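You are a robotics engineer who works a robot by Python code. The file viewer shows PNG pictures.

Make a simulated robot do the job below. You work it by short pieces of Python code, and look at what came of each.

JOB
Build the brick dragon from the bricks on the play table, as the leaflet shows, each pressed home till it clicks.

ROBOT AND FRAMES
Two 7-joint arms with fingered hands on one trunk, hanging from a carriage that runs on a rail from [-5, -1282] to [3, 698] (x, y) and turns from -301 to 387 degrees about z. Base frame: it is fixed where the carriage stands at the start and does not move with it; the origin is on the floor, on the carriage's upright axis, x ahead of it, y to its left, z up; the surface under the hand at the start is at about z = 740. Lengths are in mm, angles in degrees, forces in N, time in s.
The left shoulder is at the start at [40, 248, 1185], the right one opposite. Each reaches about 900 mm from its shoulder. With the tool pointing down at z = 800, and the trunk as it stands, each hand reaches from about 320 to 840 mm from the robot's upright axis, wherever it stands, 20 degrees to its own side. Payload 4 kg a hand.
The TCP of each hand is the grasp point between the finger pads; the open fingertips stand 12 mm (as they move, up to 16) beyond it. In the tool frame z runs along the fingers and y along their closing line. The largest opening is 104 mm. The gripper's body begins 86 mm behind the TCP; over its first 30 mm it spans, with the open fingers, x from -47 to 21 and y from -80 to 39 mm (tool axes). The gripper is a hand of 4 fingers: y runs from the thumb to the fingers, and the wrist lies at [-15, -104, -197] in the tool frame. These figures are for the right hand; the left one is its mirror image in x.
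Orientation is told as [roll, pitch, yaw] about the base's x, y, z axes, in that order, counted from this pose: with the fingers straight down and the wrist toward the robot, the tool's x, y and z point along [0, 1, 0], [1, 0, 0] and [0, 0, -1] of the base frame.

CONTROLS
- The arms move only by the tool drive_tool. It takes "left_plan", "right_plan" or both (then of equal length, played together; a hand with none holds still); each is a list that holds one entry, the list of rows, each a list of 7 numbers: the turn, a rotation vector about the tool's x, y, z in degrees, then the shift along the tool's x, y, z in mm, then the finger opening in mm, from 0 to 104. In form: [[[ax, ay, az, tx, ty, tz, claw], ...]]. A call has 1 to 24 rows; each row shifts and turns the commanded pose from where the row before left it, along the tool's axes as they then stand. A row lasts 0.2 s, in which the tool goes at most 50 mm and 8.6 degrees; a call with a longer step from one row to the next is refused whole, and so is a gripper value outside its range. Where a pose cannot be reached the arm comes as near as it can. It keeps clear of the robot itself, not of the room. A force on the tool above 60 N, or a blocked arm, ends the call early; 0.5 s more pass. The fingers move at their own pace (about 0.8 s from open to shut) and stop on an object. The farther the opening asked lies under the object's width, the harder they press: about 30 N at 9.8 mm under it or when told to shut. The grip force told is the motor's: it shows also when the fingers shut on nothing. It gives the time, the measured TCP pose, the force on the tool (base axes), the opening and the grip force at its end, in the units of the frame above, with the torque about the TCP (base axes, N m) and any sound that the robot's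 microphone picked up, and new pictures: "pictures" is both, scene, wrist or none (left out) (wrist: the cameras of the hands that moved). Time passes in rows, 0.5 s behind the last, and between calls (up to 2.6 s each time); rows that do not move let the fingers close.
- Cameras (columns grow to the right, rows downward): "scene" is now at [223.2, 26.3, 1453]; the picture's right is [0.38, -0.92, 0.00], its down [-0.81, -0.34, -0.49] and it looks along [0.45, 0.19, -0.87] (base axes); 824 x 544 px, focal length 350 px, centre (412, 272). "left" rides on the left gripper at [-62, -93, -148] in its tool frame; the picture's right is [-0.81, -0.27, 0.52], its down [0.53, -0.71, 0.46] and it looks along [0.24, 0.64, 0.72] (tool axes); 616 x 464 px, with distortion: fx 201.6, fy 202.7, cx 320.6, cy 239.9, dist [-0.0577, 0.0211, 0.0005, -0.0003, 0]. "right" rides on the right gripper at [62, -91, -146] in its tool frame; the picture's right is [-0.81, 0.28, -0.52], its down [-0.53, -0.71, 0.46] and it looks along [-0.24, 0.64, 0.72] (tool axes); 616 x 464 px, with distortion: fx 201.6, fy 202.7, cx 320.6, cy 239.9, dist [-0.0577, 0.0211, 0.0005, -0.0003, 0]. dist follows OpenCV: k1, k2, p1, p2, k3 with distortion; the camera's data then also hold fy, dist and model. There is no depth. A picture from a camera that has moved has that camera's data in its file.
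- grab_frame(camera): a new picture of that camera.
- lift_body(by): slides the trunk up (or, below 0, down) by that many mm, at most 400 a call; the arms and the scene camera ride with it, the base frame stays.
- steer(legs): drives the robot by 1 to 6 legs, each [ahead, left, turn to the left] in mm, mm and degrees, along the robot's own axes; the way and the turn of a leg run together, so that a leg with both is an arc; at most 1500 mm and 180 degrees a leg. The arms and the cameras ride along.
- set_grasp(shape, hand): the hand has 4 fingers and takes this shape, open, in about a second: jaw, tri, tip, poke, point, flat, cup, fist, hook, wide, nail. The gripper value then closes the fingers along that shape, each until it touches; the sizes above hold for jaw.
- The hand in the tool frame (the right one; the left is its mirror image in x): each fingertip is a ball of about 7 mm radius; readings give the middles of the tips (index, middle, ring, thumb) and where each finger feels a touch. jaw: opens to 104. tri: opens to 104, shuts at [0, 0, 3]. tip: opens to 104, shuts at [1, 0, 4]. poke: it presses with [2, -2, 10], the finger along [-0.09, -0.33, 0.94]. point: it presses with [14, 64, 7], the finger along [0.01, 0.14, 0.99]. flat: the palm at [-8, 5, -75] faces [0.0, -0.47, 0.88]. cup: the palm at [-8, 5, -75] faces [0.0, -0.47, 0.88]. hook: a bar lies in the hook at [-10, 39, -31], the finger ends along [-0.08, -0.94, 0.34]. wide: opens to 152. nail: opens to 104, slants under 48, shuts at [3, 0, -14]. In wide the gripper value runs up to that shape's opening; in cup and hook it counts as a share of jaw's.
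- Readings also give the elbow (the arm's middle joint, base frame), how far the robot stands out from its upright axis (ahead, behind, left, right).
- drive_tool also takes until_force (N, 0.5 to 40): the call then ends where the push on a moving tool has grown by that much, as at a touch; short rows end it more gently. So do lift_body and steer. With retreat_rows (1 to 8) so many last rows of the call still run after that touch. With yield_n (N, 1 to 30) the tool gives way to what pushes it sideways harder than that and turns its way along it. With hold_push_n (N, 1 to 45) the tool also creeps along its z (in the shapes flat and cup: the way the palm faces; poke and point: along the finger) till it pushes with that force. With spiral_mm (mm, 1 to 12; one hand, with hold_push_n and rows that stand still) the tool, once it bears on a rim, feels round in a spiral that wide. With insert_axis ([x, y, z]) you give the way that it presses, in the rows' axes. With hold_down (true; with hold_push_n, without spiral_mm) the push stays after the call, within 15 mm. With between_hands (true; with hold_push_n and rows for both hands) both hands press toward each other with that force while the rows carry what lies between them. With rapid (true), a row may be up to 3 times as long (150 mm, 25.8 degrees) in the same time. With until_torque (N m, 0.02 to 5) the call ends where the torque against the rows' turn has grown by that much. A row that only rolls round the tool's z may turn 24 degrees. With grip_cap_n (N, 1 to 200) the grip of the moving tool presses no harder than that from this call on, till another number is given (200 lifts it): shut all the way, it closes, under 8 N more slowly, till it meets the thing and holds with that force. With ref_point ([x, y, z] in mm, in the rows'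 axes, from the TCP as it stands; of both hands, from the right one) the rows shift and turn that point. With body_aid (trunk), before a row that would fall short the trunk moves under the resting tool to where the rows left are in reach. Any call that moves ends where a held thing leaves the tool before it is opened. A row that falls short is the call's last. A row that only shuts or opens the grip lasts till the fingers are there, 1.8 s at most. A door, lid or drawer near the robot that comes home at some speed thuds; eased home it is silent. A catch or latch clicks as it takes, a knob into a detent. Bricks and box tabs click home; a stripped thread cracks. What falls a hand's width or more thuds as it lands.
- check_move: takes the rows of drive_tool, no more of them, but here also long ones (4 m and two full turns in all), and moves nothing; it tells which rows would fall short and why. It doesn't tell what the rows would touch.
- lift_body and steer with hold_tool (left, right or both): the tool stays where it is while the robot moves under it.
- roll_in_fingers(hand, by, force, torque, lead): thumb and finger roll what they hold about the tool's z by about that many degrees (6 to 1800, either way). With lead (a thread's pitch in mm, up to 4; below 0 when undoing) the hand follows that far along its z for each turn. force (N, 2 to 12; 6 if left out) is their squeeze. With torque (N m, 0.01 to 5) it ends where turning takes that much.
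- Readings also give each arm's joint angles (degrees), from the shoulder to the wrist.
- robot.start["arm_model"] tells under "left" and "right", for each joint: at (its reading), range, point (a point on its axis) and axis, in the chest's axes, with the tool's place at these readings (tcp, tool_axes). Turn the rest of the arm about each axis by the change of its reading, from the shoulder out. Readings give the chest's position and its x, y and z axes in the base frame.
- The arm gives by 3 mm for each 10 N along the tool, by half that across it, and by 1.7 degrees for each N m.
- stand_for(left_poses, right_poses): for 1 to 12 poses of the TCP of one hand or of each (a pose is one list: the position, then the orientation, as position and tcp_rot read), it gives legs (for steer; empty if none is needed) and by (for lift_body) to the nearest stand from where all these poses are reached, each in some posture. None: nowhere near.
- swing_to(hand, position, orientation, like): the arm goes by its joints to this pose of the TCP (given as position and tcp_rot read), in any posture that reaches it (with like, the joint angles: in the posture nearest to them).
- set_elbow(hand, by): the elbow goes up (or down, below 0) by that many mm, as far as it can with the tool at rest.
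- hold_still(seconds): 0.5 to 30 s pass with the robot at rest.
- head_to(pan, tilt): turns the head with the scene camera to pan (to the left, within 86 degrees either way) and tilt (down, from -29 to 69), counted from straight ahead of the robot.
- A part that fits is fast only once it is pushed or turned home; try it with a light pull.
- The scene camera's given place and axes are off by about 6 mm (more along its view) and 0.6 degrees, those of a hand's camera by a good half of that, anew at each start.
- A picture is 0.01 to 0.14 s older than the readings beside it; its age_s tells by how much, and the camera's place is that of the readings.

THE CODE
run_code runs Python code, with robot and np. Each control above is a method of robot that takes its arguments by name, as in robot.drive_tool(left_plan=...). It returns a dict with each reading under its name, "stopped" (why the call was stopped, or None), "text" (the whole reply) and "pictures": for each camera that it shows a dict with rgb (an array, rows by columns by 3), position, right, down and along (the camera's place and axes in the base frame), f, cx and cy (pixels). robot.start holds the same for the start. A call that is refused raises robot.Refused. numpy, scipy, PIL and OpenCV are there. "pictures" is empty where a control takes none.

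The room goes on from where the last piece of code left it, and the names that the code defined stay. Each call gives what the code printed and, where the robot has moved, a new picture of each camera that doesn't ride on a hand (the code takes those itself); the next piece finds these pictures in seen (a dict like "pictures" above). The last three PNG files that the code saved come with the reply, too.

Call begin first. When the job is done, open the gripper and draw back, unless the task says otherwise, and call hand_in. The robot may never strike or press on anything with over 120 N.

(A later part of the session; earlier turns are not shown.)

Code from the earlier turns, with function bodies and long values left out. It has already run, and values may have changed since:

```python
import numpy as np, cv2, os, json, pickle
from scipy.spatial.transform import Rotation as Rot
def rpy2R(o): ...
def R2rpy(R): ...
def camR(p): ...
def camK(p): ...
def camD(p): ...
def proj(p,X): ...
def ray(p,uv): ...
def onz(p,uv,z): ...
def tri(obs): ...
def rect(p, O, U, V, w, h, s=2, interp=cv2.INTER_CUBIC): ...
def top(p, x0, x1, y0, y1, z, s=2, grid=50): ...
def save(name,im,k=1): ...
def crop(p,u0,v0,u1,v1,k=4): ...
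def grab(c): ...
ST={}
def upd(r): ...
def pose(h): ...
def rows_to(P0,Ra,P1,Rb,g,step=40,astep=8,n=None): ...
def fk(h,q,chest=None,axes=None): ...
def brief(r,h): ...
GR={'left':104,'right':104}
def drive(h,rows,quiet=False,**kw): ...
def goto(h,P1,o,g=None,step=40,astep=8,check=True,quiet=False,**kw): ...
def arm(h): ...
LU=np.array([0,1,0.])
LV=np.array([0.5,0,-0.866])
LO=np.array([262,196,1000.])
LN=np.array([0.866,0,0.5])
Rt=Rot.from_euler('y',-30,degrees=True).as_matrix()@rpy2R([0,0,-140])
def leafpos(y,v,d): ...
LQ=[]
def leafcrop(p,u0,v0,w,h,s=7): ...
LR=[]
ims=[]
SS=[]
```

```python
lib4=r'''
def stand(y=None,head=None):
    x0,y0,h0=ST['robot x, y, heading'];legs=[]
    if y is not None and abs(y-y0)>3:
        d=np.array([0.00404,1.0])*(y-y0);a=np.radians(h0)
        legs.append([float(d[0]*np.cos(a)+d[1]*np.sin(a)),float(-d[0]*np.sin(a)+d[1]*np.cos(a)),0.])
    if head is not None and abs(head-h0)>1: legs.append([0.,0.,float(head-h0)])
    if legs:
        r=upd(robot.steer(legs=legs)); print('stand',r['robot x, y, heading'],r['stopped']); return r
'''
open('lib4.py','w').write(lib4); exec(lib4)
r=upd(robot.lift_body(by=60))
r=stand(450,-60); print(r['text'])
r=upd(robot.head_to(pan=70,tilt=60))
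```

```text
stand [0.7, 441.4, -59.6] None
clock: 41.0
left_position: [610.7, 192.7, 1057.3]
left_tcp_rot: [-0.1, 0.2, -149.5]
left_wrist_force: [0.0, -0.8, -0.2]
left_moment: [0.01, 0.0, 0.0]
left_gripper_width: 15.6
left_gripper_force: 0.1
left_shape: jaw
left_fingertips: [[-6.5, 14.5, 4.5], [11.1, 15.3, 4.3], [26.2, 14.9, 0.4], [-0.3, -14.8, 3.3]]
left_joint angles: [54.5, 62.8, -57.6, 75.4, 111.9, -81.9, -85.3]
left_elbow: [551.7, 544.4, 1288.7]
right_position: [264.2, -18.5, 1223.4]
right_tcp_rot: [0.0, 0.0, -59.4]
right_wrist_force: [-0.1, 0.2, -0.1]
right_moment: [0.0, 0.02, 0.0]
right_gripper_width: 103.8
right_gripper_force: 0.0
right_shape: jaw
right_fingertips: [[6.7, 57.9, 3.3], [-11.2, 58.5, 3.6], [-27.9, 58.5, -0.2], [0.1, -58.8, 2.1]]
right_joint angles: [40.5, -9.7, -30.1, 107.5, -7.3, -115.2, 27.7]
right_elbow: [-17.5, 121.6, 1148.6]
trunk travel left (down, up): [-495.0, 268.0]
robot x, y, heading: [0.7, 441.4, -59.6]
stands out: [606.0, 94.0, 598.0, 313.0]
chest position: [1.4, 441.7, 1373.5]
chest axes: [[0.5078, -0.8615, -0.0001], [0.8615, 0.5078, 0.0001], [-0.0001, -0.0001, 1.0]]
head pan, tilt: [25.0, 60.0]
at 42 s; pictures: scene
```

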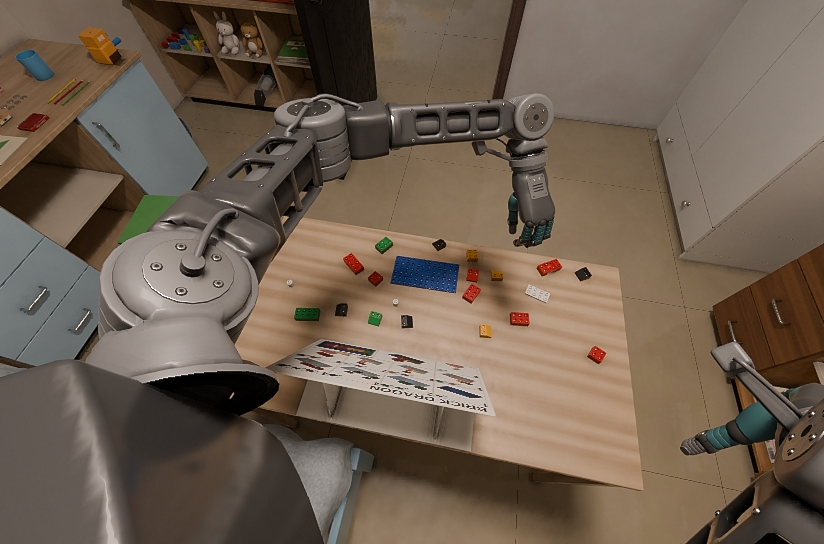

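```python
S2=seen['scene']
r=upd(robot.set_grasp(shape='tri',hand='left')); print(r['left_fingertips']); GR['left']=104
def shot(h):
    r=robot.grab_frame(camera=h); p=dict(r['pictures'][h])
    if h+'_position' in r: upd(r)
    p['P'],p['R']=pose(h); p['hand']=h; p['tips']=np.array(ST[h+'_fingertips']); p['w']=ST[h+'_gripper_width']
    return p
print([k for k in robot.grab_frame(camera='left')])
PC=np.array([668,378,745.])
CAL=[]
for o,t in [([0,0,-130],[-70,0,130]),([0,0,-90],[-70,0,110]),([0,0,-45],[-70,0,110]),([0,0,0],[-80,0,110])]:
    R=rpy2R(o); P=PC-R@np.array(t,float)
    r=goto('left',P,o,g=45); arm('left'); CAL.append(shot('left'))
save('a',np.vstack([np.hstack([c['rgb'] for c in CAL[:2]]),np.hstack([c['rgb'] for c in CAL[2:4]])]),1.3)
print(r['left_fingertips'])
```

```text
[[-8.9, 57.9, 3.1], [9.4, 58.1, 4.5], [26.0, -7.6, -51.0], [-0.6, -57.9, 1.8]]
['stopped', 'text', 'taken', 'pictures']
left P [722.3, 332.8, 877.0] o [-0.1, -0.2, -129.9] F [0.3, -0.1, -0.3] M [-0.04, 0.01, 0.0] w 45.3 gf 0.0 stop None
    {"left joints allow a turn about the tool's z of": [20.0, -50.0]}
left q [36.0, 59.2, -53.0, 42.0, 121.1, -71.9, -109.7] elbow [ 529.  560. 1233.] wrist [ 801.  403. 1073.] chest [1.5, 441.5, 1373.5] [0.7, 441.3, -59.6]
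left P [737.0, 379.2, 856.5] o [0.0, 0.2, -90.2] F [0.1, -0.9, -0.7] M [-0.01, -0.01, 0.01] w 45.3 gf 0.0 stop None
    {"left joints allow a turn about the tool's z of": [50.0, -20.0]}
left q [16.7, 73.9, -52.4, 62.9, 140.2, -36.4, -84.9] elbow [ 524.  645. 1268.] wrist [ 752.  483. 1053.] chest [1.5, 442.2, 1371.6] [0.7, 441.3, -59.6]
left P [717.5, 425.4, 852.1] o [0.0, -0.2, -45.1] F [0.3, 1.5, -0.1] M [0.02, 0.03, 0.01] w 45.3 gf 0.1 stop None
    {"left joints allow a turn about the tool's z of": [0.0, -200.0]}
left q [-35.7, 60.6, 9.1, 88.2, 53.1, -25.0, 16.0] elbow [ 449.  734. 1229.] wrist [ 655.  511. 1050.] chest [2.5, 441.5, 1373.0] [0.7, 441.3, -59.6]
left P [669.2, 458.6, 857.0] o [-0.2, -0.1, 0.6] F [0.0, 0.4, -0.5] M [-0.01, -0.01, 0.0] w 45.3 gf 0.2 stop None
    {"left joints allow a turn about the tool's z of": [50.0, -190.0]}
left q [-30.2, 28.4, 22.3, 104.5, 4.1, -60.8, 58.2] elbow [ 319.  716. 1118.] wrist [ 565.  472. 1054.] chest [1.7, 441.3, 1373.9] [0.7, 441.3, -59.6]
[[-8.9, 29.4, 3.7], [9.3, 29.9, 4.0], [25.4, -7.6, -55.0], [-0.6, -30.8, 3.4]]
at 51 s; pictures: scene, a.png
```

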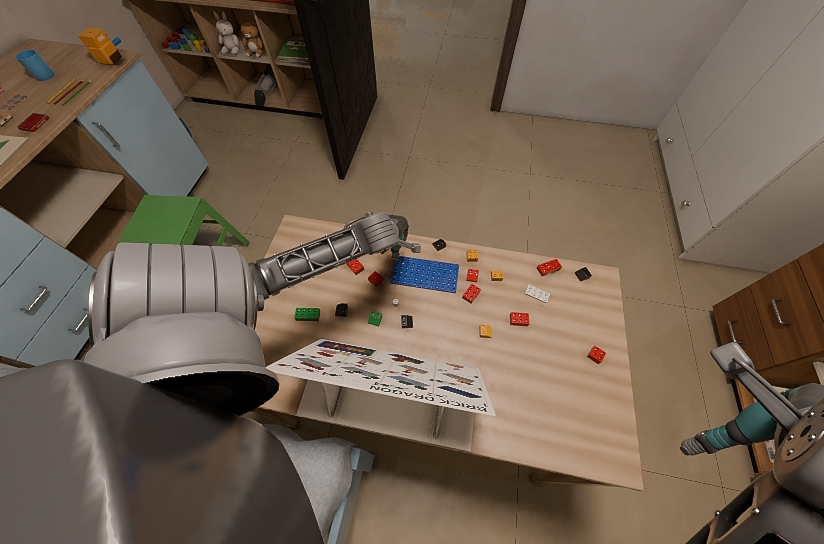

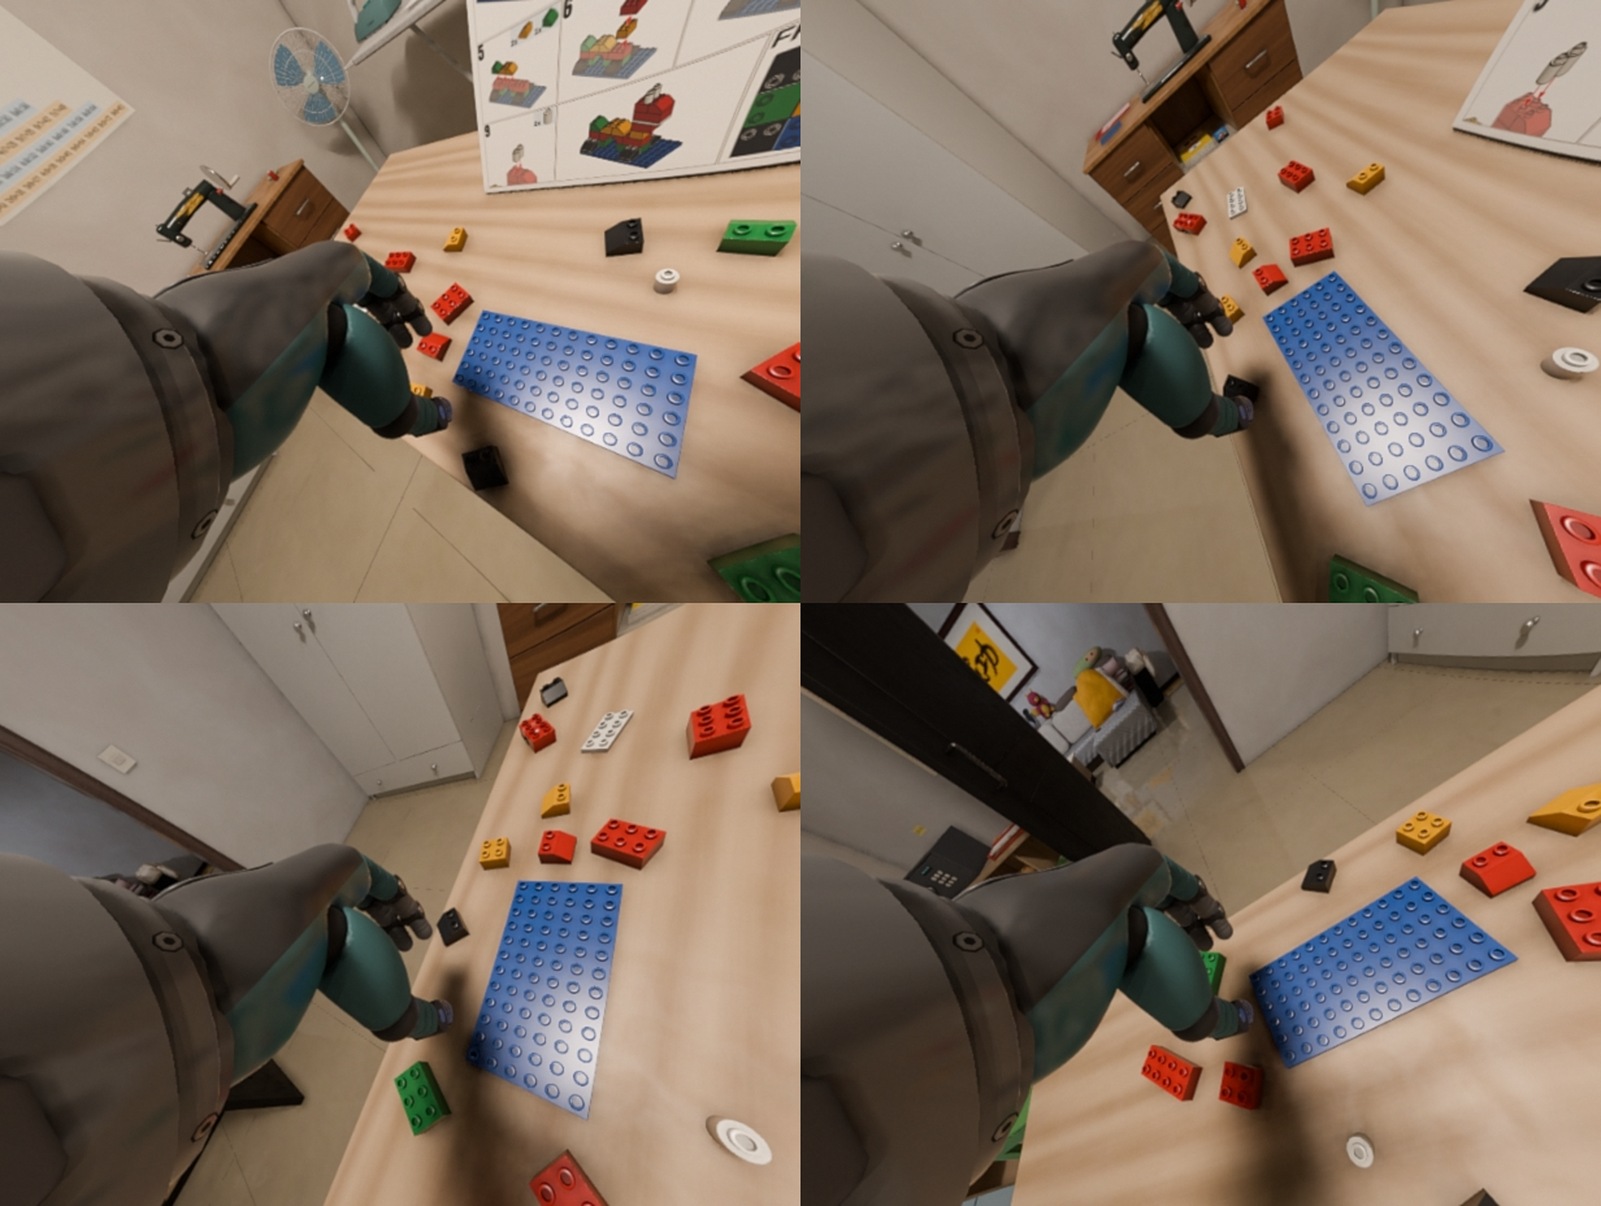

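```python
for c in CAL:
    print(c['R'].T@(c['position']-c['P']), (camR(c)@c['R']).round(4).ravel())
for i in range(3):
    r=upd(robot.hold_still(seconds=0.5)); p=grab('left'); P,R=pose('left'); print(P,ST['left_tcp_rot'],R.T@(p['position']-P),(camR(p)@R).round(4).ravel())
def shot(h,settle=True):
    if settle: upd(robot.hold_still(seconds=0.5))
    r=robot.grab_frame(camera=h); p=dict(r['pictures'][h])
    p['P'],p['R']=pose(h); p['hand']=h; p['tips']=np.array(ST[h+'_fingertips']); p['w']=ST[h+'_gripper_width']
    return p
CAL.append(shot('left'))
for o,t in [([0,-25,-10],[-70,0,130]),([20,-15,-20],[-70,10,130]),([-20,-20,-40],[-70,0,140]),([-15,0,-70],[-80,0,140])]:
    R=rpy2R(o); P=PC-R@np.array(t,float)
    r=goto('left',P,o,g=45); arm('left'); CAL.append(shot('left'))
save('a',np.vstack([np.hstack([c['rgb'] for c in CAL[5:7]]),np.hstack([c['rgb'] for c in CAL[7:9]])]),1.3)
save('b',crop(CAL[2],340,140,560,400,5))
```

```text
[ -61.81  -91.66 -146.21] [-0.81 -0.27  0.52  0.53 -0.72  0.45  0.24  0.64  0.73]
[ -62.22  -92.5  -147.78] [-0.81 -0.27  0.52  0.53 -0.71  0.46  0.24  0.64  0.72]
[ -61.89  -92.36 -149.22] [-0.81 -0.27  0.52  0.53 -0.71  0.46  0.24  0.64  0.72]
[ -62.34  -93.2  -147.25] [-0.81 -0.27  0.52  0.53 -0.71  0.45  0.25  0.64  0.72]
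[669.3 457.4 855.6] [-0.1, -0.1, 0.5] [ -60.65  -92.97 -148.46] [-0.81 -0.28  0.52  0.53 -0.71  0.45  0.24  0.65  0.72]
[669.3 457.5 855.6] [0.1, 0.1, 0.4] [ -60.29  -93.48 -148.34] [-0.81 -0.27  0.52  0.53 -0.71  0.46  0.24  0.65  0.72]
[669.3 457.5 855.6] [0.1, 0.1, 0.4] [ -60.29  -93.48 -148.34] [-0.81 -0.27  0.52  0.53 -0.71  0.46  0.24  0.65  0.72]
left P [622.8, 457.6, 862.4] o [0.0, -25.0, -10.2] F [0.5, 0.6, 0.4] M [0.0, -0.01, -0.02] w 45.3 gf 0.0 stop None
    {"left joints allow a turn about the tool's z of": [70.0, -60.0]}
left q [-40.4, 11.3, 20.3, 110.7, -39.9, -34.6, 75.0] elbow [ 207.  728. 1114.] wrist [452. 503. 997.] chest [1.5, 441.1, 1373.8] [0.7, 441.3, -59.6]
left P [631.7, 413.5, 883.3] o [20.2, -14.8, -20.2] F [0.9, 0.5, -0.2] M [0.0, 0.01, 0.04] w 45.3 gf 0.0 stop None
    {"left joints allow a turn about the tool's z of": [140.0, -200.0]}
left q [-30.4, 22.1, 10.5, 112.9, -28.6, -61.2, 51.5] elbow [ 282.  705. 1101.] wrist [ 472.  414. 1040.] chest [1.6, 441.2, 1373.7] [0.7, 441.4, -59.6]
left P [714.9, 490.6, 847.9] o [-19.9, -20.2, -39.7] F [-0.9, 0.0, -0.6] M [-0.01, -0.03, 0.04] w 45.2 gf 0.1 stop None
    {"left joints allow a turn about the tool's z of": [80.0, -230.0]}
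left q [-46.5, 58.4, 7.9, 73.2, 16.7, 25.3, 65.9] elbow [ 426.  760. 1236.] wrist [644. 655. 980.] chest [1.9, 441.0, 1372.8] [0.7, 441.3, -59.6]
left P [772.5, 416.7, 856.8] o [-15.5, -0.1, -70.6] F [0.4, -0.5, 0.8] M [0.0, -0.04, 0.01] w 45.2 gf 0.0 stop None
    {"left joints allow a turn about the tool's z of": [10.0, -30.0]}
left q [17.1, 66.7, -45.0, 42.0, -36.5, 50.4, 106.5] elbow [ 518.  624. 1237.] wrist [ 800.  538. 1043.] chest [2.0, 440.9, 1372.6] [0.7, 441.3, -59.6]
at 61 s; pictures: scene, a.png, b.png
```

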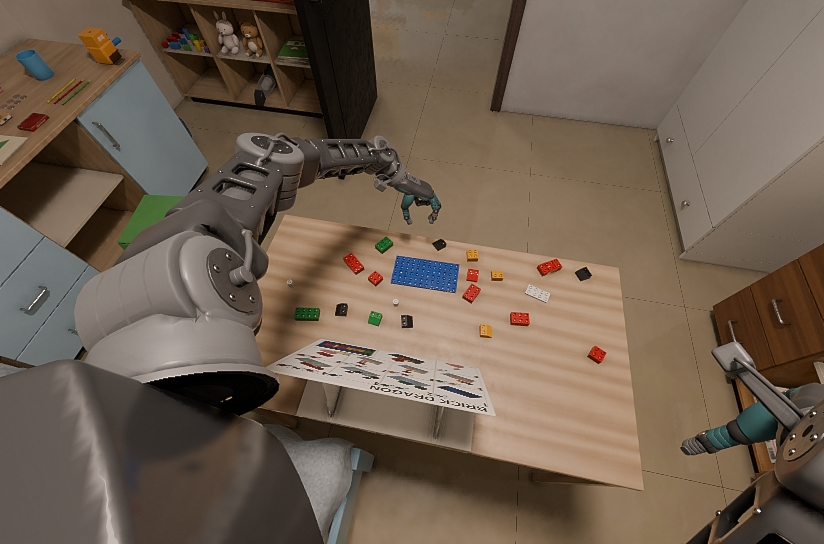

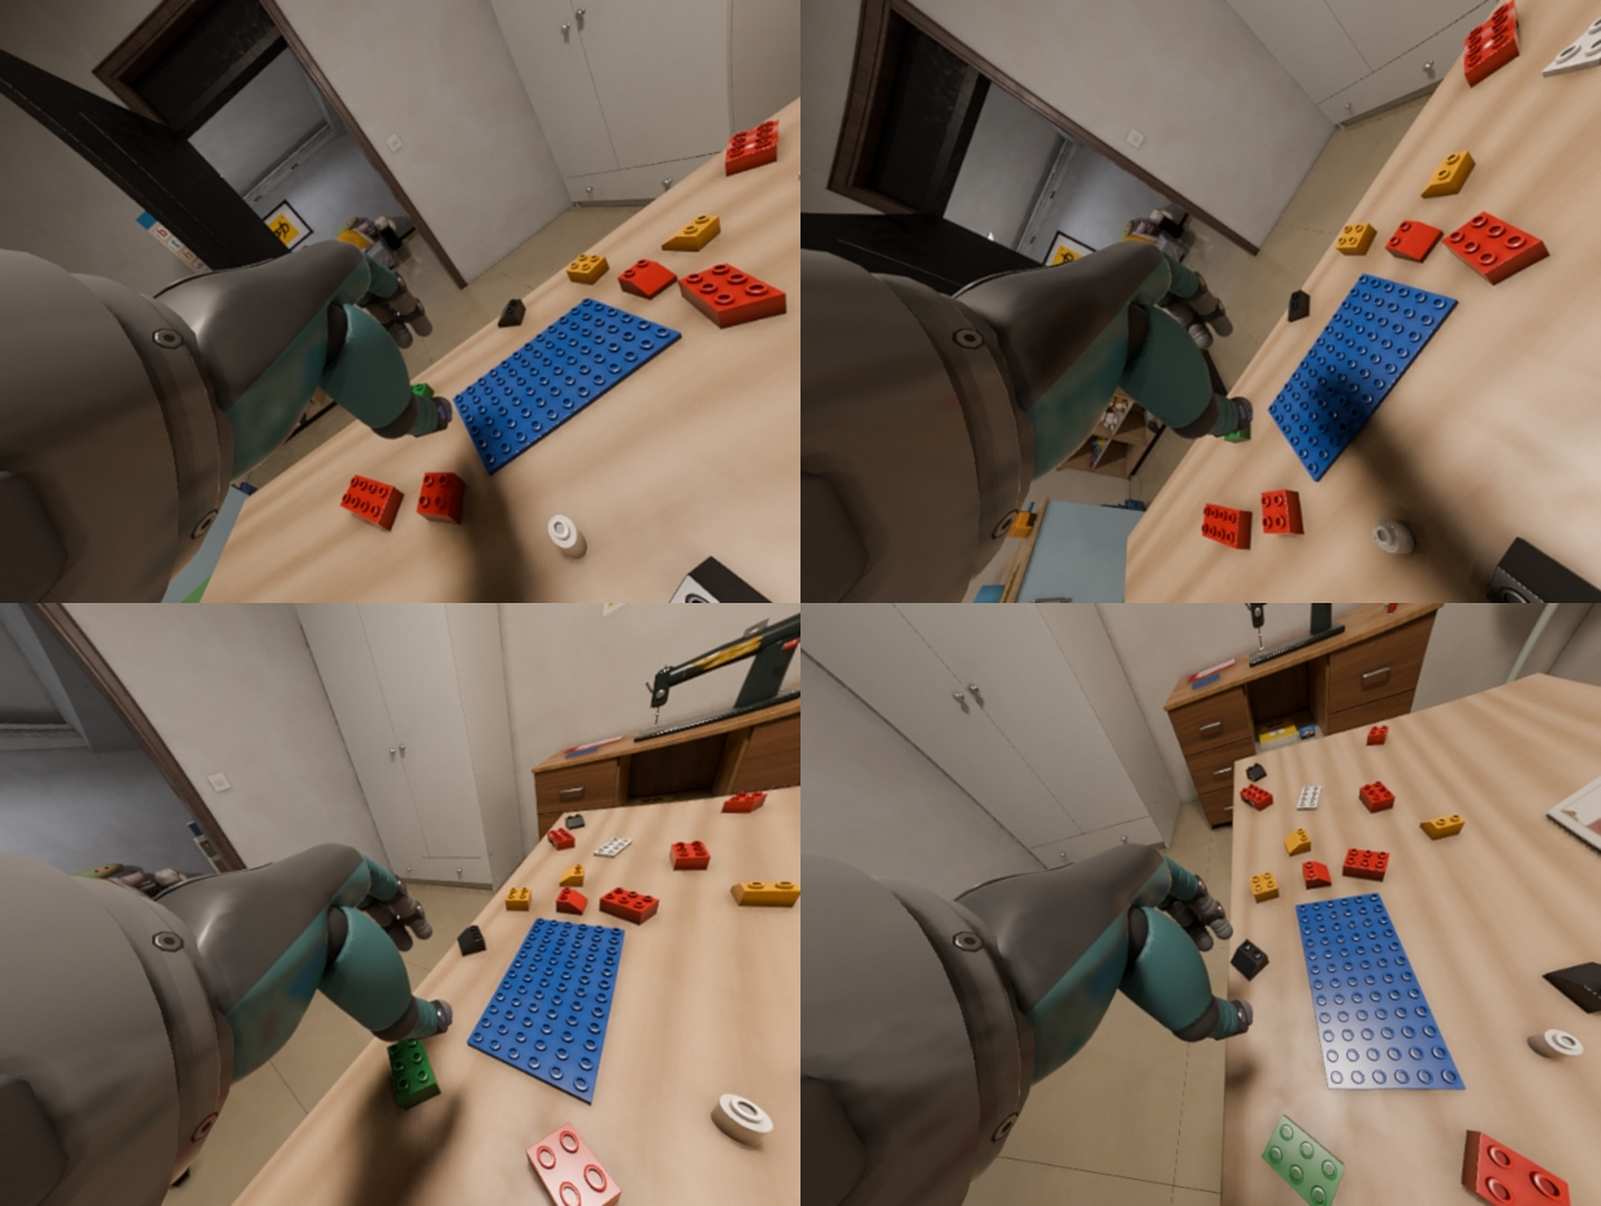

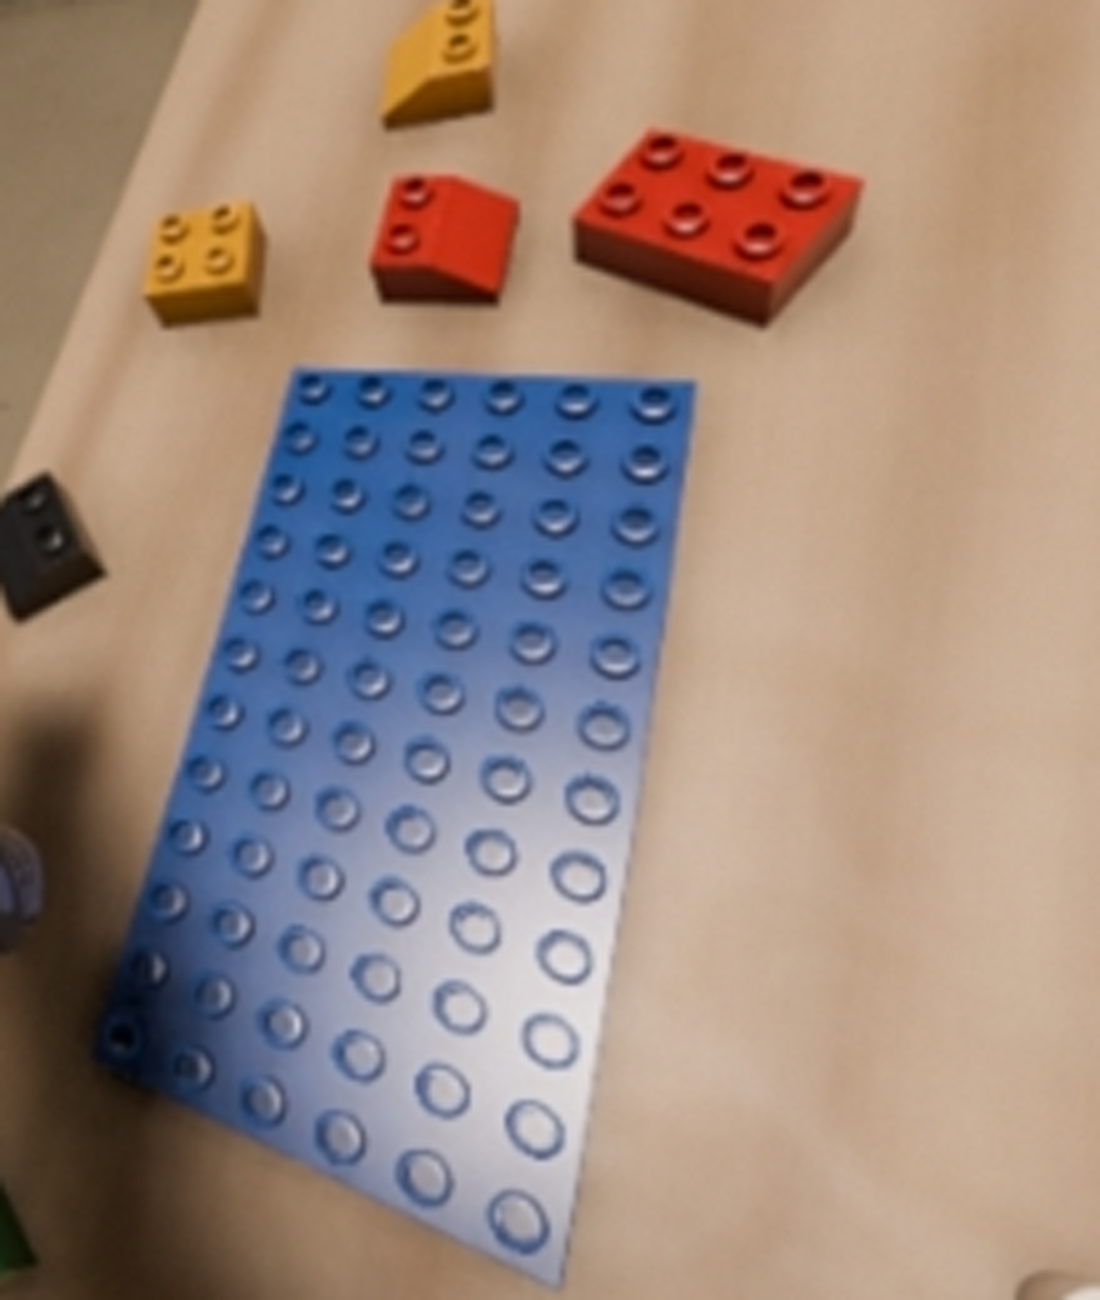

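```python
lib5=r'''
from scipy.ndimage import map_coordinates, gaussian_filter
from scipy.optimize import least_squares
from scipy.spatial import ConvexHull
PITCH=16.;BH=19.2;SH=3.4;SR=4.8
def T4(R=np.eye(3),t=(0,0,0)):
    T=np.eye(4);T[:3,:3]=R;T[:3,3]=t;return T
def Rz(a): return Rot.from_euler('z',a,degrees=True).as_matrix()
def Txy(x,y,z,yaw): return T4(Rz(yaw),[x,y,z])
def Tv(v): return T4(Rot.from_rotvec(np.radians(v[3:6])).as_matrix(),v[:3])
def vT(T): return np.r_[T[:3,3],np.degrees(Rot.from_matrix(T[:3,:3]).as_rotvec())]
def app(T,X): return X@T[:3,:3].T+T[:3,3]
inv=np.linalg.inv
def camT(p):
    R=camR(p).T;U,_,Vt=np.linalg.svd(R);return T4(U@Vt,p['position'])
def withT(p,T):
    q=dict(p);q['position']=T[:3,3].copy();q['right'],q['down'],q['along']=T[:3,0].copy(),T[:3,1].copy(),T[:3,2].copy();return q
def prism(prof,w):
    # prof: polygon in (x,z); extruded along y by +-w
    return np.array([[x,s*w,z] for s in(-1,1) for x,z in prof],float)
def hullplanes(V):
    e=ConvexHull(V).equations; return np.unique(e.round(6),axis=0)
def cylplanes(x,y,r,z0,z1,n=12):
    a=np.arange(n)*2*np.pi/n
    e=np.c_[np.cos(a),np.sin(a),0*a,-(r+x*np.cos(a)+y*np.sin(a))]
    return np.vstack([e,[0,0,1,-z1],[0,0,-1,z0]])
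class Brick:
    # origin: middle of the underside; x along the length; a slope falls toward +x
    def __init__(s,kind,n=2,m=2,h=BH,ds=2.0,studs=True,gap=0.1):
        s.kind,s.n,s.m,s.h=kind,n,m,h
        a=n*PITCH/2-gap;b=m*PITCH/2-gap;s.a,s.b=a,b
        s.studs=[((i-(n-1)/2)*PITCH,(j-(m-1)/2)*PITCH) for i in range(n if kind!='slope' else 1) for j in range(m)]
        segs=[];s.circ=[]
        if kind=='round':
            s.solids=[cylplanes(0,0,a,0,h,24)];s.circ=[(0,0,a,h),(0,0,a,0)]
        else:
            prof=[(-a,0),(a,0),(a,h),(-a,h)] if kind!='slope' else [(-a,0),(a,0),(a,3.4),(0,h),(-a,h)]
            V=prism(prof,b);k=len(prof);s.solids=[hullplanes(V)]
            for i in range(k):
                j=(i+1)%k
                if kind=='arch' and i==0:
                    for o in(0,k): segs+=[(V[o],V[o]+[15,0,0]),(V[o+1]-[15,0,0],V[o+1])]
                else: segs+=[(V[i],V[j]),(V[k+i],V[k+j])]
                segs.append((V[i],V[k+i]))
        P=[];D=[];K=[]
        for A,B in segs:
            L=np.linalg.norm(B-A)
            if L<4: continue
            nn=max(1,int((L-3)/ds))
            for t in (1.5+(np.arange(nn)+.5)*(L-3)/nn)/L: P.append(A+t*(B-A));D.append((B-A)/L);K.append(0)
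        for x,y,r,z in s.circ:
            for t in np.arange(28)*2*np.pi/28: P.append([x+r*np.cos(t),y+r*np.sin(t),z]);D.append([-np.sin(t),np.cos(t),0]);K.append(0)
        s.P=np.array(P,float);s.D=np.array(D,float);s.segs=segs
        s.ss=[cylplanes(x,y,SR+.3,h,h+SH) for x,y in s.studs] if studs else []
def blocked(C,X,planes,eps=0.4):
    d=X-C;L=np.linalg.norm(d,axis=1)
    den=d@planes[:,:3].T;num=-(planes[:,:3]@C+planes[:,3]+0.03)
    with np.errstate(divide='ignore',invalid='ignore'): t=num/den
    t0=np.where(den<0,t,-1e9).max(1);t1=np.where(den>=0,t,1e9).min(1)
    return (t0<t1)&(t0<1-eps/L)&(t1>0)
def visible(C,X,objs):
    v=np.ones(len(X),bool)
    for b,T in objs:
        Ti=inv(T);c=app(Ti,C);x=app(Ti,X)
        for pl in b.solids+b.ss: v&=~blocked(c,x,pl)
    return v
def epoints(p,b,T,objs=()):
    X=app(T,b.P);D=b.D@T[:3,:3].T;C=np.array(p['position'],float)
    Pl=b.P;Dl=b.D
    if b.kind=='round':
        c=app(inv(T),C);a0=np.arctan2(c[1],c[0]);da=np.arccos(min(1,b.a/np.hypot(c[0],c[1])))
        ex=np.array([[b.a*np.cos(a0+s*da),b.a*np.sin(a0+s*da),z] for s in(-1,1) for z in np.arange(2,b.h-1,1.5)])
        Pl=np.vstack([Pl,ex]);Dl=np.vstack([Dl,np.tile([0,0,1.],(len(ex),1))]);X=app(T,Pl);D=Dl@T[:3,:3].T
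        v=visible(C,X,[(b,T)]);v[-len(ex):]=True;v&=visible(C,X,objs)
    else: v=visible(C,X,[(b,T)]+list(objs))
    uv=proj(p,X);H,W=p['rgb'].shape[:2]
    v&=(uv[:,0]>4)&(uv[:,0]<W-5)&(uv[:,1]>4)&(uv[:,1]<H-5)&(((X-C)@np.array(p['along']))>20)
    if 'mask' in p:
        ii=np.clip(uv.round().astype(int),0,[W-1,H-1]);v&=~p['mask'][ii[:,1],ii[:,0]]
    t=proj(p,X+0.5*D)-uv;nt=np.linalg.norm(t,axis=1);v&=nt>0.08;t/=np.maximum(nt,1e-9)[:,None]
    return Pl[v],uv[v],np.c_[-t[v,1],t[v,0]],t[v]
OFF=0.5
def search(p,uv,n,t,rng,thr=4.):
    if 'F' not in p: p['F']=[gaussian_filter(p['rgb'][...,c].astype(float),0.5) for c in range(3)]
    s=np.arange(-rng-1,rng+1.01,0.25)
    prof=0
    for k in(-1,0,1):
        q=uv[:,None]+s[None,:,None]*n[:,None]+k*t[:,None]-p.get('off',0.)
        prof=prof+np.stack([map_coordinates(F,[q[...,1],q[...,0]],order=1,mode='nearest') for F in p['F']],-1)/3
    g=np.linalg.norm(prof[:,4:]-prof[:,:-4],axis=2);ss=s[2:-2]
    g=gaussian_filter(g,(0,1.2))
    pk=np.zeros_like(g,bool);pk[:,1:-1]=(g[:,1:-1]>=g[:,:-2])&(g[:,1:-1]>g[:,2:])
    sc=np.where(pk,np.sqrt(g)*np.exp(-0.5*(ss/(0.8*rng))**2),0)
    i=np.clip(sc.argmax(1),1,len(ss)-2);r=np.arange(len(uv))
    a,b_,c=g[r,i-1],g[r,i],g[r,i+1]
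    d=ss[i]+0.25*np.clip(0.5*(a-c)/np.minimum(a-2*b_+c,-1e-9),-1,1)
    w=np.where((sc.max(1)>0)&(b_>thr),np.minimum(1,b_/20.),0)
    return d,np.sqrt(w)
def fit(scene,x0,rngs=(6,4,3,2,1.5),prior=None,verbose=False):
    # scene(x) -> list of (picture, brick, T, occluders)
    x=np.array(x0,float)
    for rng in rngs:
        M=[]
        for p,b,T,objs in scene(x):
            Pl,uv,n,t=epoints(p,b,T,objs)
            if len(Pl)==0: M.append(None);continue
            d,w=search(p,uv,n,t,rng);M.append((Pl,uv+d[:,None]*n,n,w))
        def raw(x):
            return np.concatenate([((proj(p,app(T,m[0]))-m[1])*m[2]).sum(1) for (p,b,T,o),m in zip(scene(x),M) if m is not None])
        W=np.concatenate([m[3] for m in M if m is not None]);c=max(0.4,rng/4)
        for it in range(4):
            r0=raw(x);w=W/np.sqrt(1+(r0/c)**2)
            def res(x):
                r=raw(x)*w
                return r if prior is None else np.r_[r,prior(x)]
            f0=res(x);J=np.stack([(res(x+np.eye(len(x))[k]*1e-3)-f0)/1e-3 for k in range(len(x))],1)
            x=x-np.linalg.solve(J.T@J+1e-6*np.eye(len(x)),J.T@f0)
    r0=raw(x);ok=W>0
    info=dict(n=int(ok.sum()),med=round(float(np.median(abs(r0[ok]))),2),inl=round(float((abs(r0[ok])<0.6).mean()),2),sd=np.sqrt(np.diag(inv(J.T@J+1e-6*np.eye(len(x)))))*0.7)
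    return x,info
def overlay(p,items,box=None,k=6,pad=14,gain=1.0,studs=True):
    # items: (brick,T,occluders)
    pts=[]
    for b,T,objs in items:
        uv=epoints(p,b,T,objs)[1];pts.append((uv,(0,255,255)))
        if studs:
            a=np.arange(10)*2*np.pi/10
            X=app(T,np.array([[x+SR*np.cos(t),y+SR*np.sin(t),b.h+SH] for x,y in b.studs for t in a]))
            v=visible(np.array(p['position'],float),X,objs)
            pts.append((proj(p,X[v]),(255,255,0)))
    if box is None:
        al=proj(p,app(items[0][1],items[0][0].P));box=[*(al.min(0)-pad),*(al.max(0)+pad)]
    H,W=p['rgb'].shape[:2]
    u0,v0,u1,v1=[int(v) for v in np.clip(box,0,[W,H,W,H])]
    im=crop(p,u0,v0,u1,v1,k)
    if gain!=1: im=(255*(im/255.)**(1/gain)).astype(np.uint8)
    for uv,col in pts:
        for q in (uv-p.get('off',0.)-[u0,v0]+.5)*k-.5:
            if abs(q).max()<1e4: cv2.circle(im,(int(round(q[0])),int(round(q[1]))),1,col,-1)
    return im
def tile(ims,nc=2):
    H=max(i.shape[0] for i in ims);W=max(i.shape[1] for i in ims);nr=-(-len(ims)//nc)
    out=np.zeros((H*nr,W*nc,3),np.uint8)
    for k,i in enumerate(ims): out[(k//nc)*H:(k//nc)*H+i.shape[0],(k%nc)*W:(k%nc)*W+i.shape[1]]=i
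    return out
'''
open('lib5.py','w').write(lib5); exec(lib5)
PL=Brick('box',12,6,h=6.4,ds=3,studs=False)
TP0=Txy(668,378,738,90)
ims=[];PN=[]
for c in CAL:
    x,info=fit(lambda x:[(c,PL,TP0@Tv([x[0],x[1],0,0,0,x[2]]),[])],[0,0,0],rngs=(10,6,4))
    x,info=fit(lambda x:[(c,PL,TP0@Tv(x),[])],[x[0],x[1],0,0,0,x[2]],rngs=(4,3,2,1.5))
    print(x,info); PN.append(TP0@Tv(x))
    ims.append(overlay(c,[(PL,TP0@Tv(x),[])],k=4))
save('a',tile([ims[0],ims[3],ims[5],ims[6]]))
```

```text
[-0.75  2.08 -2.98  3.45  0.42  1.36] {'n': 218, 'med': 0.14, 'inl': 0.91, 'sd': array([0.2 , 0.19, 0.99, 1.22, 0.5 , 0.1 ])}
[-1.05  7.62  1.86  1.61 -6.56 -0.27] {'n': 178, 'med': 0.19, 'inl': 0.71, 'sd': array([0.13, 0.16, 0.61, 0.68, 0.32, 0.12])}
[ 4.94  2.61 -7.3   4.3  10.91 -3.67] {'n': 196, 'med': 0.36, 'inl': 0.62, 'sd': array([0.32, 0.13, 0.53, 0.52, 0.52, 0.14])}
[ 0.23  8.99  4.2   0.89 -0.06  1.15] {'n': 248, 'med': 0.18, 'inl': 0.85, 'sd': array([0.25, 0.11, 0.33, 0.32, 0.39, 0.11])}
[0.04 8.97 4.14 0.94 0.11 0.91] {'n': 248, 'med': 0.19, 'inl': 0.84, 'sd': array([0.25, 0.11, 0.34, 0.32, 0.4 , 0.11])}
[ 0.98  9.44  0.76 -0.24 -0.22  1.12] {'n': 248, 'med': 0.25, 'inl': 0.99, 'sd': array([0.19, 0.32, 0.36, 0.18, 0.3 , 0.22])}
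[ 0.33  9.86 -0.38 -0.06 -0.27  1.11] {'n': 244, 'med': 0.15, 'inl': 0.98, 'sd': array([0.2 , 0.25, 0.31, 0.18, 0.32, 0.21])}
[ -4.88   1.62 -12.52   4.22   4.79  -1.4 ] {'n': 252, 'med': 0.3, 'inl': 0.69, 'sd': array([0.48, 0.2 , 0.71, 0.5 , 0.27, 0.11])}
[ 3.66  8.82  1.06  2.14 -0.21  1.29] {'n': 255, 'med': 0.22, 'inl': 0.83, 'sd': array([0.18, 0.12, 0.55, 0.74, 0.33, 0.09])}
at 61 s; pictures: a.png
```

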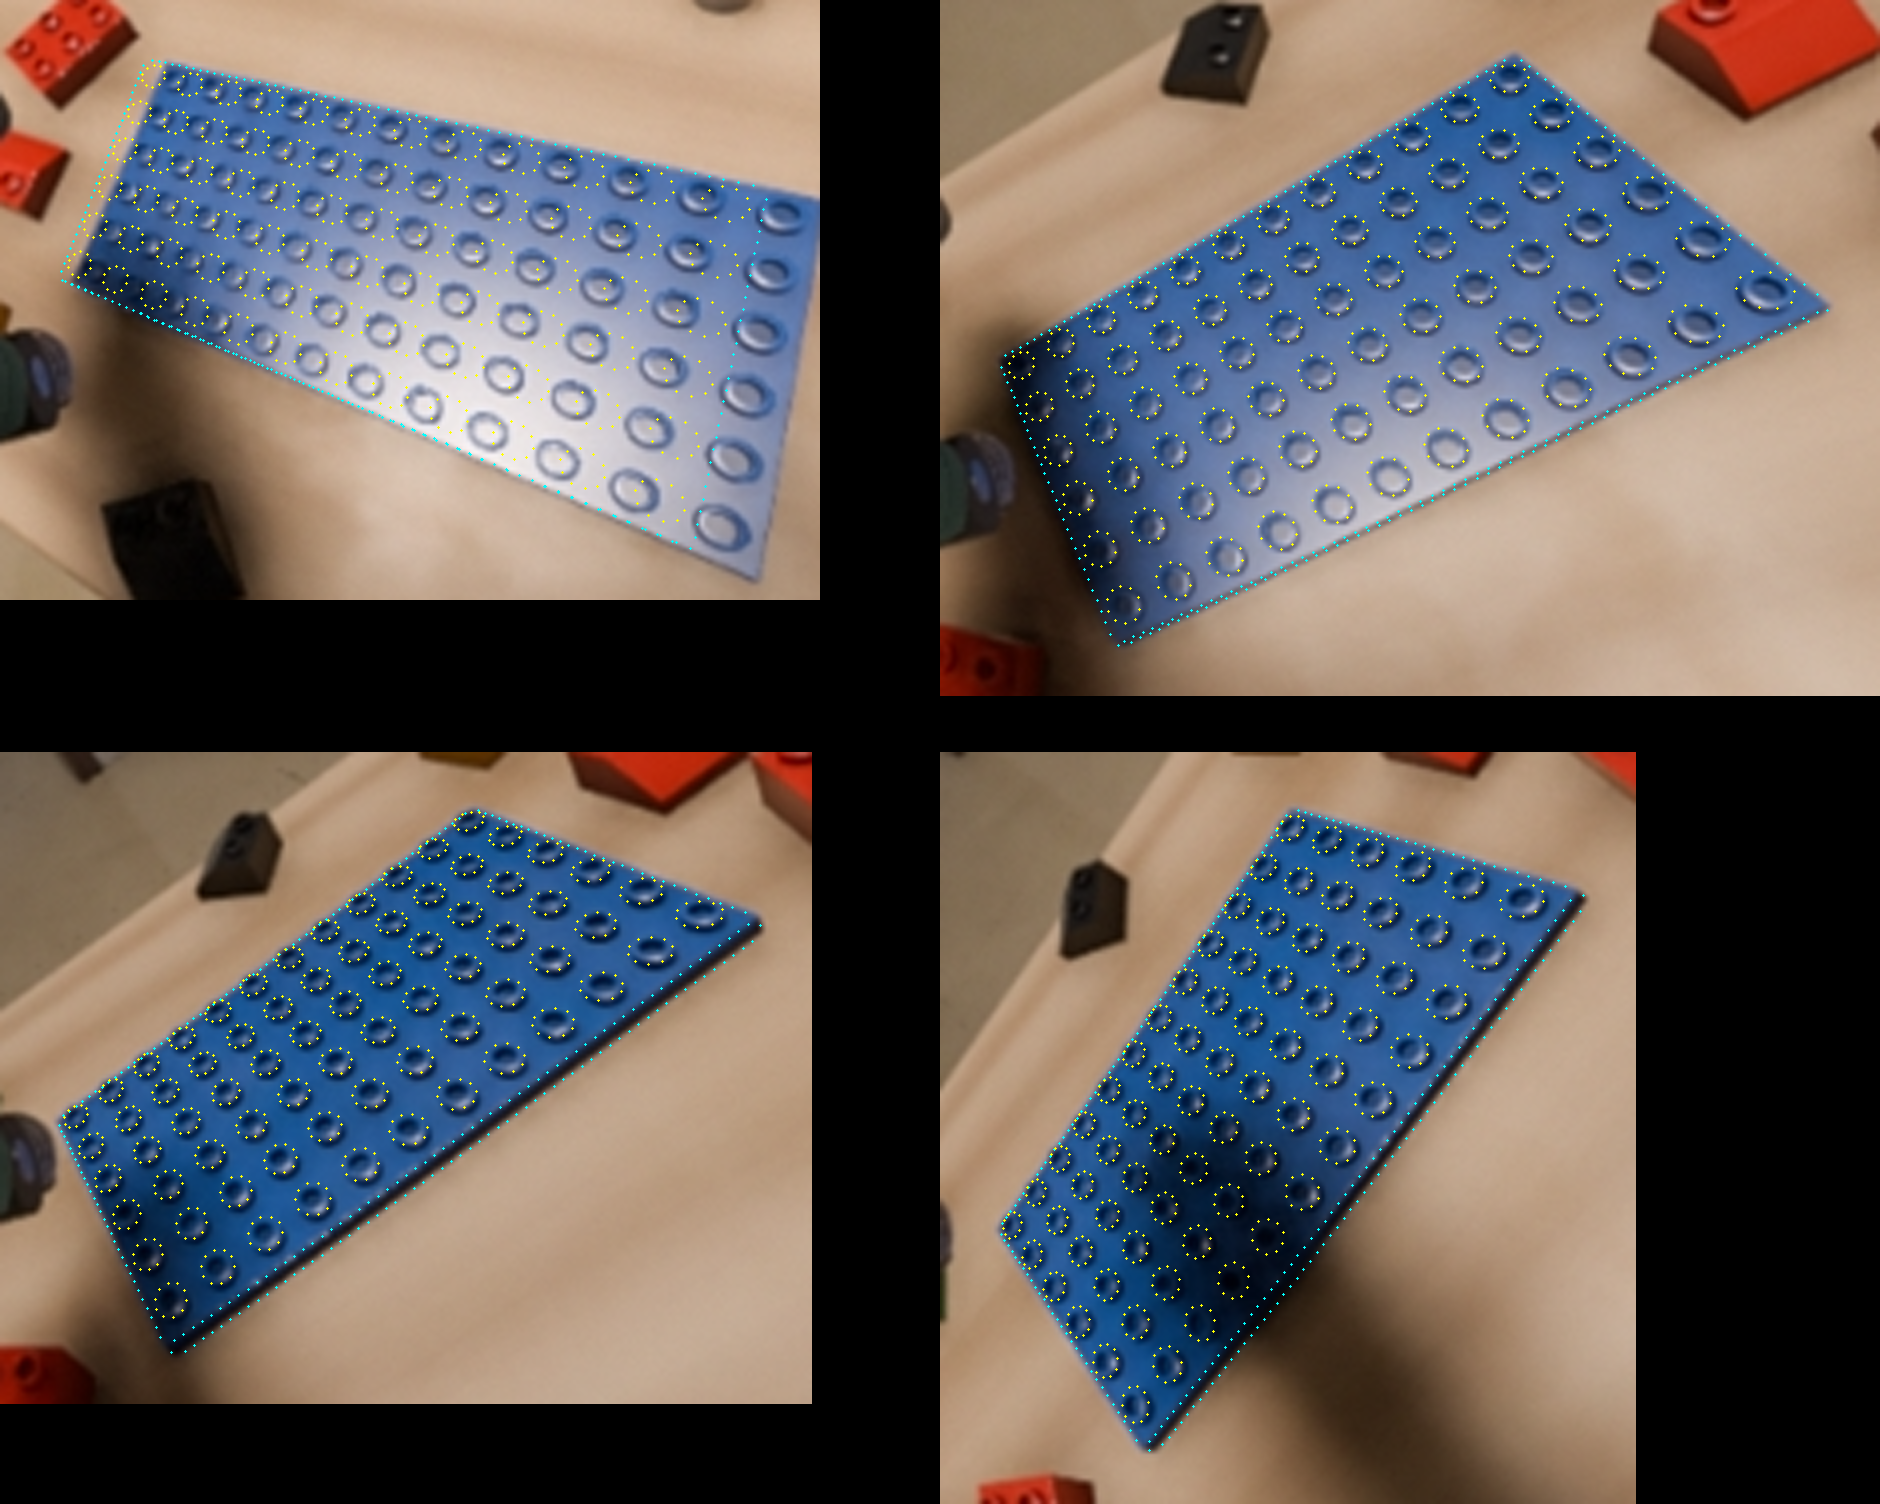

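```python
def plate_init(c,T0):
    im=c['rgb'].astype(float); m=((im[...,2]-im[...,0])/(im.sum(2)+20)>-0.01).astype(np.uint8)
    m=cv2.morphologyEx(m,cv2.MORPH_OPEN,np.ones((3,3),np.uint8))
    cor=np.array([[96,48,5],[-96,48,5],[-96,-48,5],[96,-48,5.]])
    q=proj(c,app(T0,cor)); roi=np.zeros_like(m); cv2.fillPoly(roi,[q.astype(np.int32)],1); roi=cv2.dilate(roi,np.ones((61,61),np.uint8))
    n,lab,st,_=cv2.connectedComponentsWithStats(m*roi); k=1+st[1:,4].argmax()
    pts=np.argwhere(lab==k)[:,::-1].astype(float)
    X=app(inv(T0),onz(c,pts,743)); 
    cs=[pts[(X[:,0]*np.sign(a[0])+X[:,1]*np.sign(a[1])).argmax()] for a in cor]
    s=least_squares(lambda x:(proj(c,app(T0@Tv(x),cor))-cs).ravel().tolist()+list(x[3:5]*3),np.zeros(6))
    return s.x
PN=[]
for c in CAL:
    x=plate_init(c,TP0)
    x,info=fit(lambda x:[(c,PL,TP0@Tv(x),[])],x,rngs=(3,2,1.5,1.5),prior=lambda x:x[3:5]*2)
    print(x,info); PN.append(TP0@Tv(x))
```

```text
[10.18  1.42  1.75 -0.39  0.48  1.41] {'n': 248, 'med': 0.21, 'inl': 0.95, 'sd': array([0.11, 0.1 , 0.37, 0.29, 0.26, 0.08])}
[ 8.8   7.31  4.67 -0.06  0.04  1.21] {'n': 182, 'med': 0.13, 'inl': 0.99, 'sd': array([0.09, 0.09, 0.33, 0.31, 0.21, 0.08])}
[4.   8.16 4.39 0.05 0.12 1.02] {'n': 246, 'med': 0.16, 'inl': 0.96, 'sd': array([0.16, 0.06, 0.33, 0.28, 0.24, 0.06])}
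[ 0.17  9.08  4.09  0.3  -0.1   1.21] {'n': 248, 'med': 0.14, 'inl': 0.83, 'sd': array([0.19, 0.1 , 0.29, 0.24, 0.26, 0.09])}
[-0.09  9.    3.98  0.38 -0.01  0.99] {'n': 248, 'med': 0.2, 'inl': 0.84, 'sd': array([0.19, 0.1 , 0.3 , 0.24, 0.26, 0.09])}
[ 1.02  9.41  0.74 -0.17 -0.13  1.05] {'n': 248, 'med': 0.27, 'inl': 0.97, 'sd': array([0.16, 0.28, 0.32, 0.16, 0.23, 0.17])}
[ 0.39  9.91 -0.32 -0.04 -0.13  1.02] {'n': 244, 'med': 0.15, 'inl': 0.98, 'sd': array([0.17, 0.23, 0.29, 0.16, 0.24, 0.16])}
[ 4.63  9.87  1.97 -0.2   0.08  1.28] {'n': 279, 'med': 0.11, 'inl': 1.0, 'sd': array([0.24, 0.07, 0.34, 0.25, 0.14, 0.06])}
[ 6.6   8.49  3.35 -0.04  0.18  1.35] {'n': 272, 'med': 0.14, 'inl': 0.91, 'sd': array([0.11, 0.11, 0.37, 0.29, 0.2 , 0.08])}
at 61 s; pictures: none, as the robot has not moved
```

```python
def toolT(c): return T4(c['R'],c['P'])
# nominal mount from the mean of readings
Ms=[inv(toolT(c))@camT(c) for c in CAL]
M0=T4(Rot.from_matrix([M[:3,:3] for M in Ms]).mean().as_matrix(),np.mean([M[:3,3] for M in Ms],0))
print(M0)
for M in Ms: print(vT(inv(M0)@M))
class PB:pass
def mkplate(L,W,h):
    b=Brick('box',12,6,h=6.4,ds=3,studs=False); b.P=b.P*[L/191.8,W/95.8,h/6.4]; return b
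for mode in ['cam','tcp']:
    # x: plate xyz yaw (4), mount (6), per view (6 each)
    def sc(x):
        T=TP0@Tv([x[0],x[1],x[2],0,0,x[3]]); out=[]
        for i,c in enumerate(CAL):
            base=camT(c)@inv(M0) if mode=='cam' else toolT(c)
            out.append((withT(c,base@Tv(x[10+6*i:16+6*i])@M0@Tv(x[4:10])),PL,T,[]))
        return out
    # init from single fits
    def r0(x):
        T=TP0@Tv([x[0],x[1],x[2],0,0,x[3]]);r=[]
        for c,Tn in zip(CAL,PN):
            base=camT(c)@inv(M0) if mode=='cam' else toolT(c)
            r.append(vT(inv(inv(camT(c))@Tn)@inv(base@M0@Tv(x[4:10]))@T)*[1,1,1,2,2,4])
        return np.ravel(r)
    s=least_squares(r0,np.zeros(10)); print(mode,s.x); print(s.fun.reshape(-1,6))
    for c in CAL: search(c,np.zeros((1,2))+50,np.array([[1.,0]]),np.array([[0,1.]]),2)
    x,info=fit(sc,np.r_[s.x,np.zeros(6*len(CAL))],rngs=(3,2,1.5),prior=lambda x:(x[10:].reshape(-1,6)*[1,1,1,5,5,5]).ravel())
    print(x[:10],info['med'],info['inl'],info['sd'][:10]); print(x[10:].reshape(-1,6))
    globals()['x_'+mode]=x
```

```text
[[  -0.81    0.53    0.24  -62.21]
 [  -0.27   -0.71    0.64  -92.74]
 [   0.52    0.46    0.72 -147.46]
 [   0.      0.      0.      1.  ]]
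[ 0.03  0.01  1.69 -0.13  0.08 -0.08]
[-0.22 -0.33 -0.08 -0.03  0.02 -0.05]
[-1.27 -0.91 -0.95 -0.05 -0.   -0.06]
[ 0.34  0.35 -0.17 -0.02 -0.09  0.1 ]
[-1.73  1.09 -0.68  0.2   0.01 -0.1 ]
[-0.05 -0.53  0.67 -0.01 -0.08  0.09]
[ 0.94 -0.09 -0.5   0.   -0.03  0.11]
[ 0.59  0.1   0.61 -0.03  0.03  0.03]
[ 1.37  0.3  -0.59  0.06  0.05 -0.04]
cam [ 3.02  3.11  1.49  1.53 -3.15 -1.61  5.76 -0.22 -0.14 -0.27]
[[-0.55  0.81  1.61  0.79 -0.88 -1.03]
 [-0.16 -0.65 -1.29  0.08 -0.01 -0.23]
 [ 0.53  1.42 -1.05 -0.18 -0.21  0.52]
 [-0.76 -0.31 -0.74 -0.68  0.16 -0.23]
 [-0.48 -0.22 -0.64 -0.83 -0.01  0.67]
 [-0.46  0.11  0.06  0.2  -0.08  0.61]
 [ 0.77 -0.21  0.87  0.17 -0.01  0.65]
 [ 0.33 -0.22  0.35 -0.01 -0.16 -0.27]
 [ 0.76 -0.74  0.85 -0.06 -0.11 -0.68]]
[ 3.12  3.06  1.36  1.61 -3.89 -1.29  6.27 -0.26 -0.   -0.42] 0.16 0.92 [0.39 0.38 1.05 0.37 1.05 0.95 0.8  0.22 0.23 0.25]
[[-0.05  0.74 -1.02 -0.09 -0.18  0.13]
 [ 0.4   0.08  0.9   0.01  0.08  0.03]
 [-0.75 -1.32  0.7   0.13  0.02 -0.11]
 [-0.64  0.32  0.6  -0.07 -0.02  0.04]
 [-0.37  0.32  0.64 -0.04 -0.01 -0.06]
 [-0.29  0.02  0.07  0.01 -0.02 -0.04]
 [ 0.88  0.05 -0.59  0.    0.06 -0.07]
 [ 0.15  0.13 -0.51  0.03  0.06 -0.02]
 [ 0.67 -0.34 -0.8   0.02  0.01  0.09]]
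tcp [ 2.94  2.63  0.27  1.25 -3.34 -0.84  7.05 -0.08  0.04 -0.11]
[[-0.83  0.56  0.15  0.67 -1.07 -0.71]
 [-0.22 -0.76 -1.02  0.05 -0.01 -0.1 ]
 [ 0.43  0.84  0.66 -0.22 -0.27  0.77]
 [-0.63 -0.24 -1.   -0.75 -0.21 -0.32]
 [ 0.34 -0.67  0.56 -1.24  0.14  0.5 ]
 [-0.37 -0.63  0.05  0.12 -0.16  0.69]
 [-0.04  0.57  0.19 -0.05 -0.12  0.4 ]
 [ 0.21 -0.13 -0.49  0.18 -0.27 -0.45]
 [ 1.12  0.46  0.91 -0.   -0.11 -0.78]]
[ 3.06  2.56 -0.04  1.49 -3.46 -0.49  7.36 -0.18  0.03 -0.33] 0.16 0.92 [0.39 0.39 1.06 0.37 1.06 0.95 0.8  0.22 0.23 0.25]
[[ 0.18  0.76 -0.01 -0.05 -0.11  0.06]
 [ 0.5   0.14  0.74  0.01  0.07  0.01]
 [-0.33 -0.92 -0.57  0.07 -0.   -0.17]
 [-0.56  0.39  0.87 -0.06  0.02  0.08]
 [ 0.36  0.43 -0.54 -0.14 -0.01 -0.08]
 [-0.16  0.5   0.29 -0.02  0.02 -0.04]
 [-0.13 -0.43 -0.38  0.03 -0.01 -0.  ]
 [ 0.28  0.    0.16  0.08  0.08  0.03]
 [-0.14 -0.87 -0.57  0.08 -0.06  0.12]]
at 61 s; pictures: none, as the robot has not moved
```

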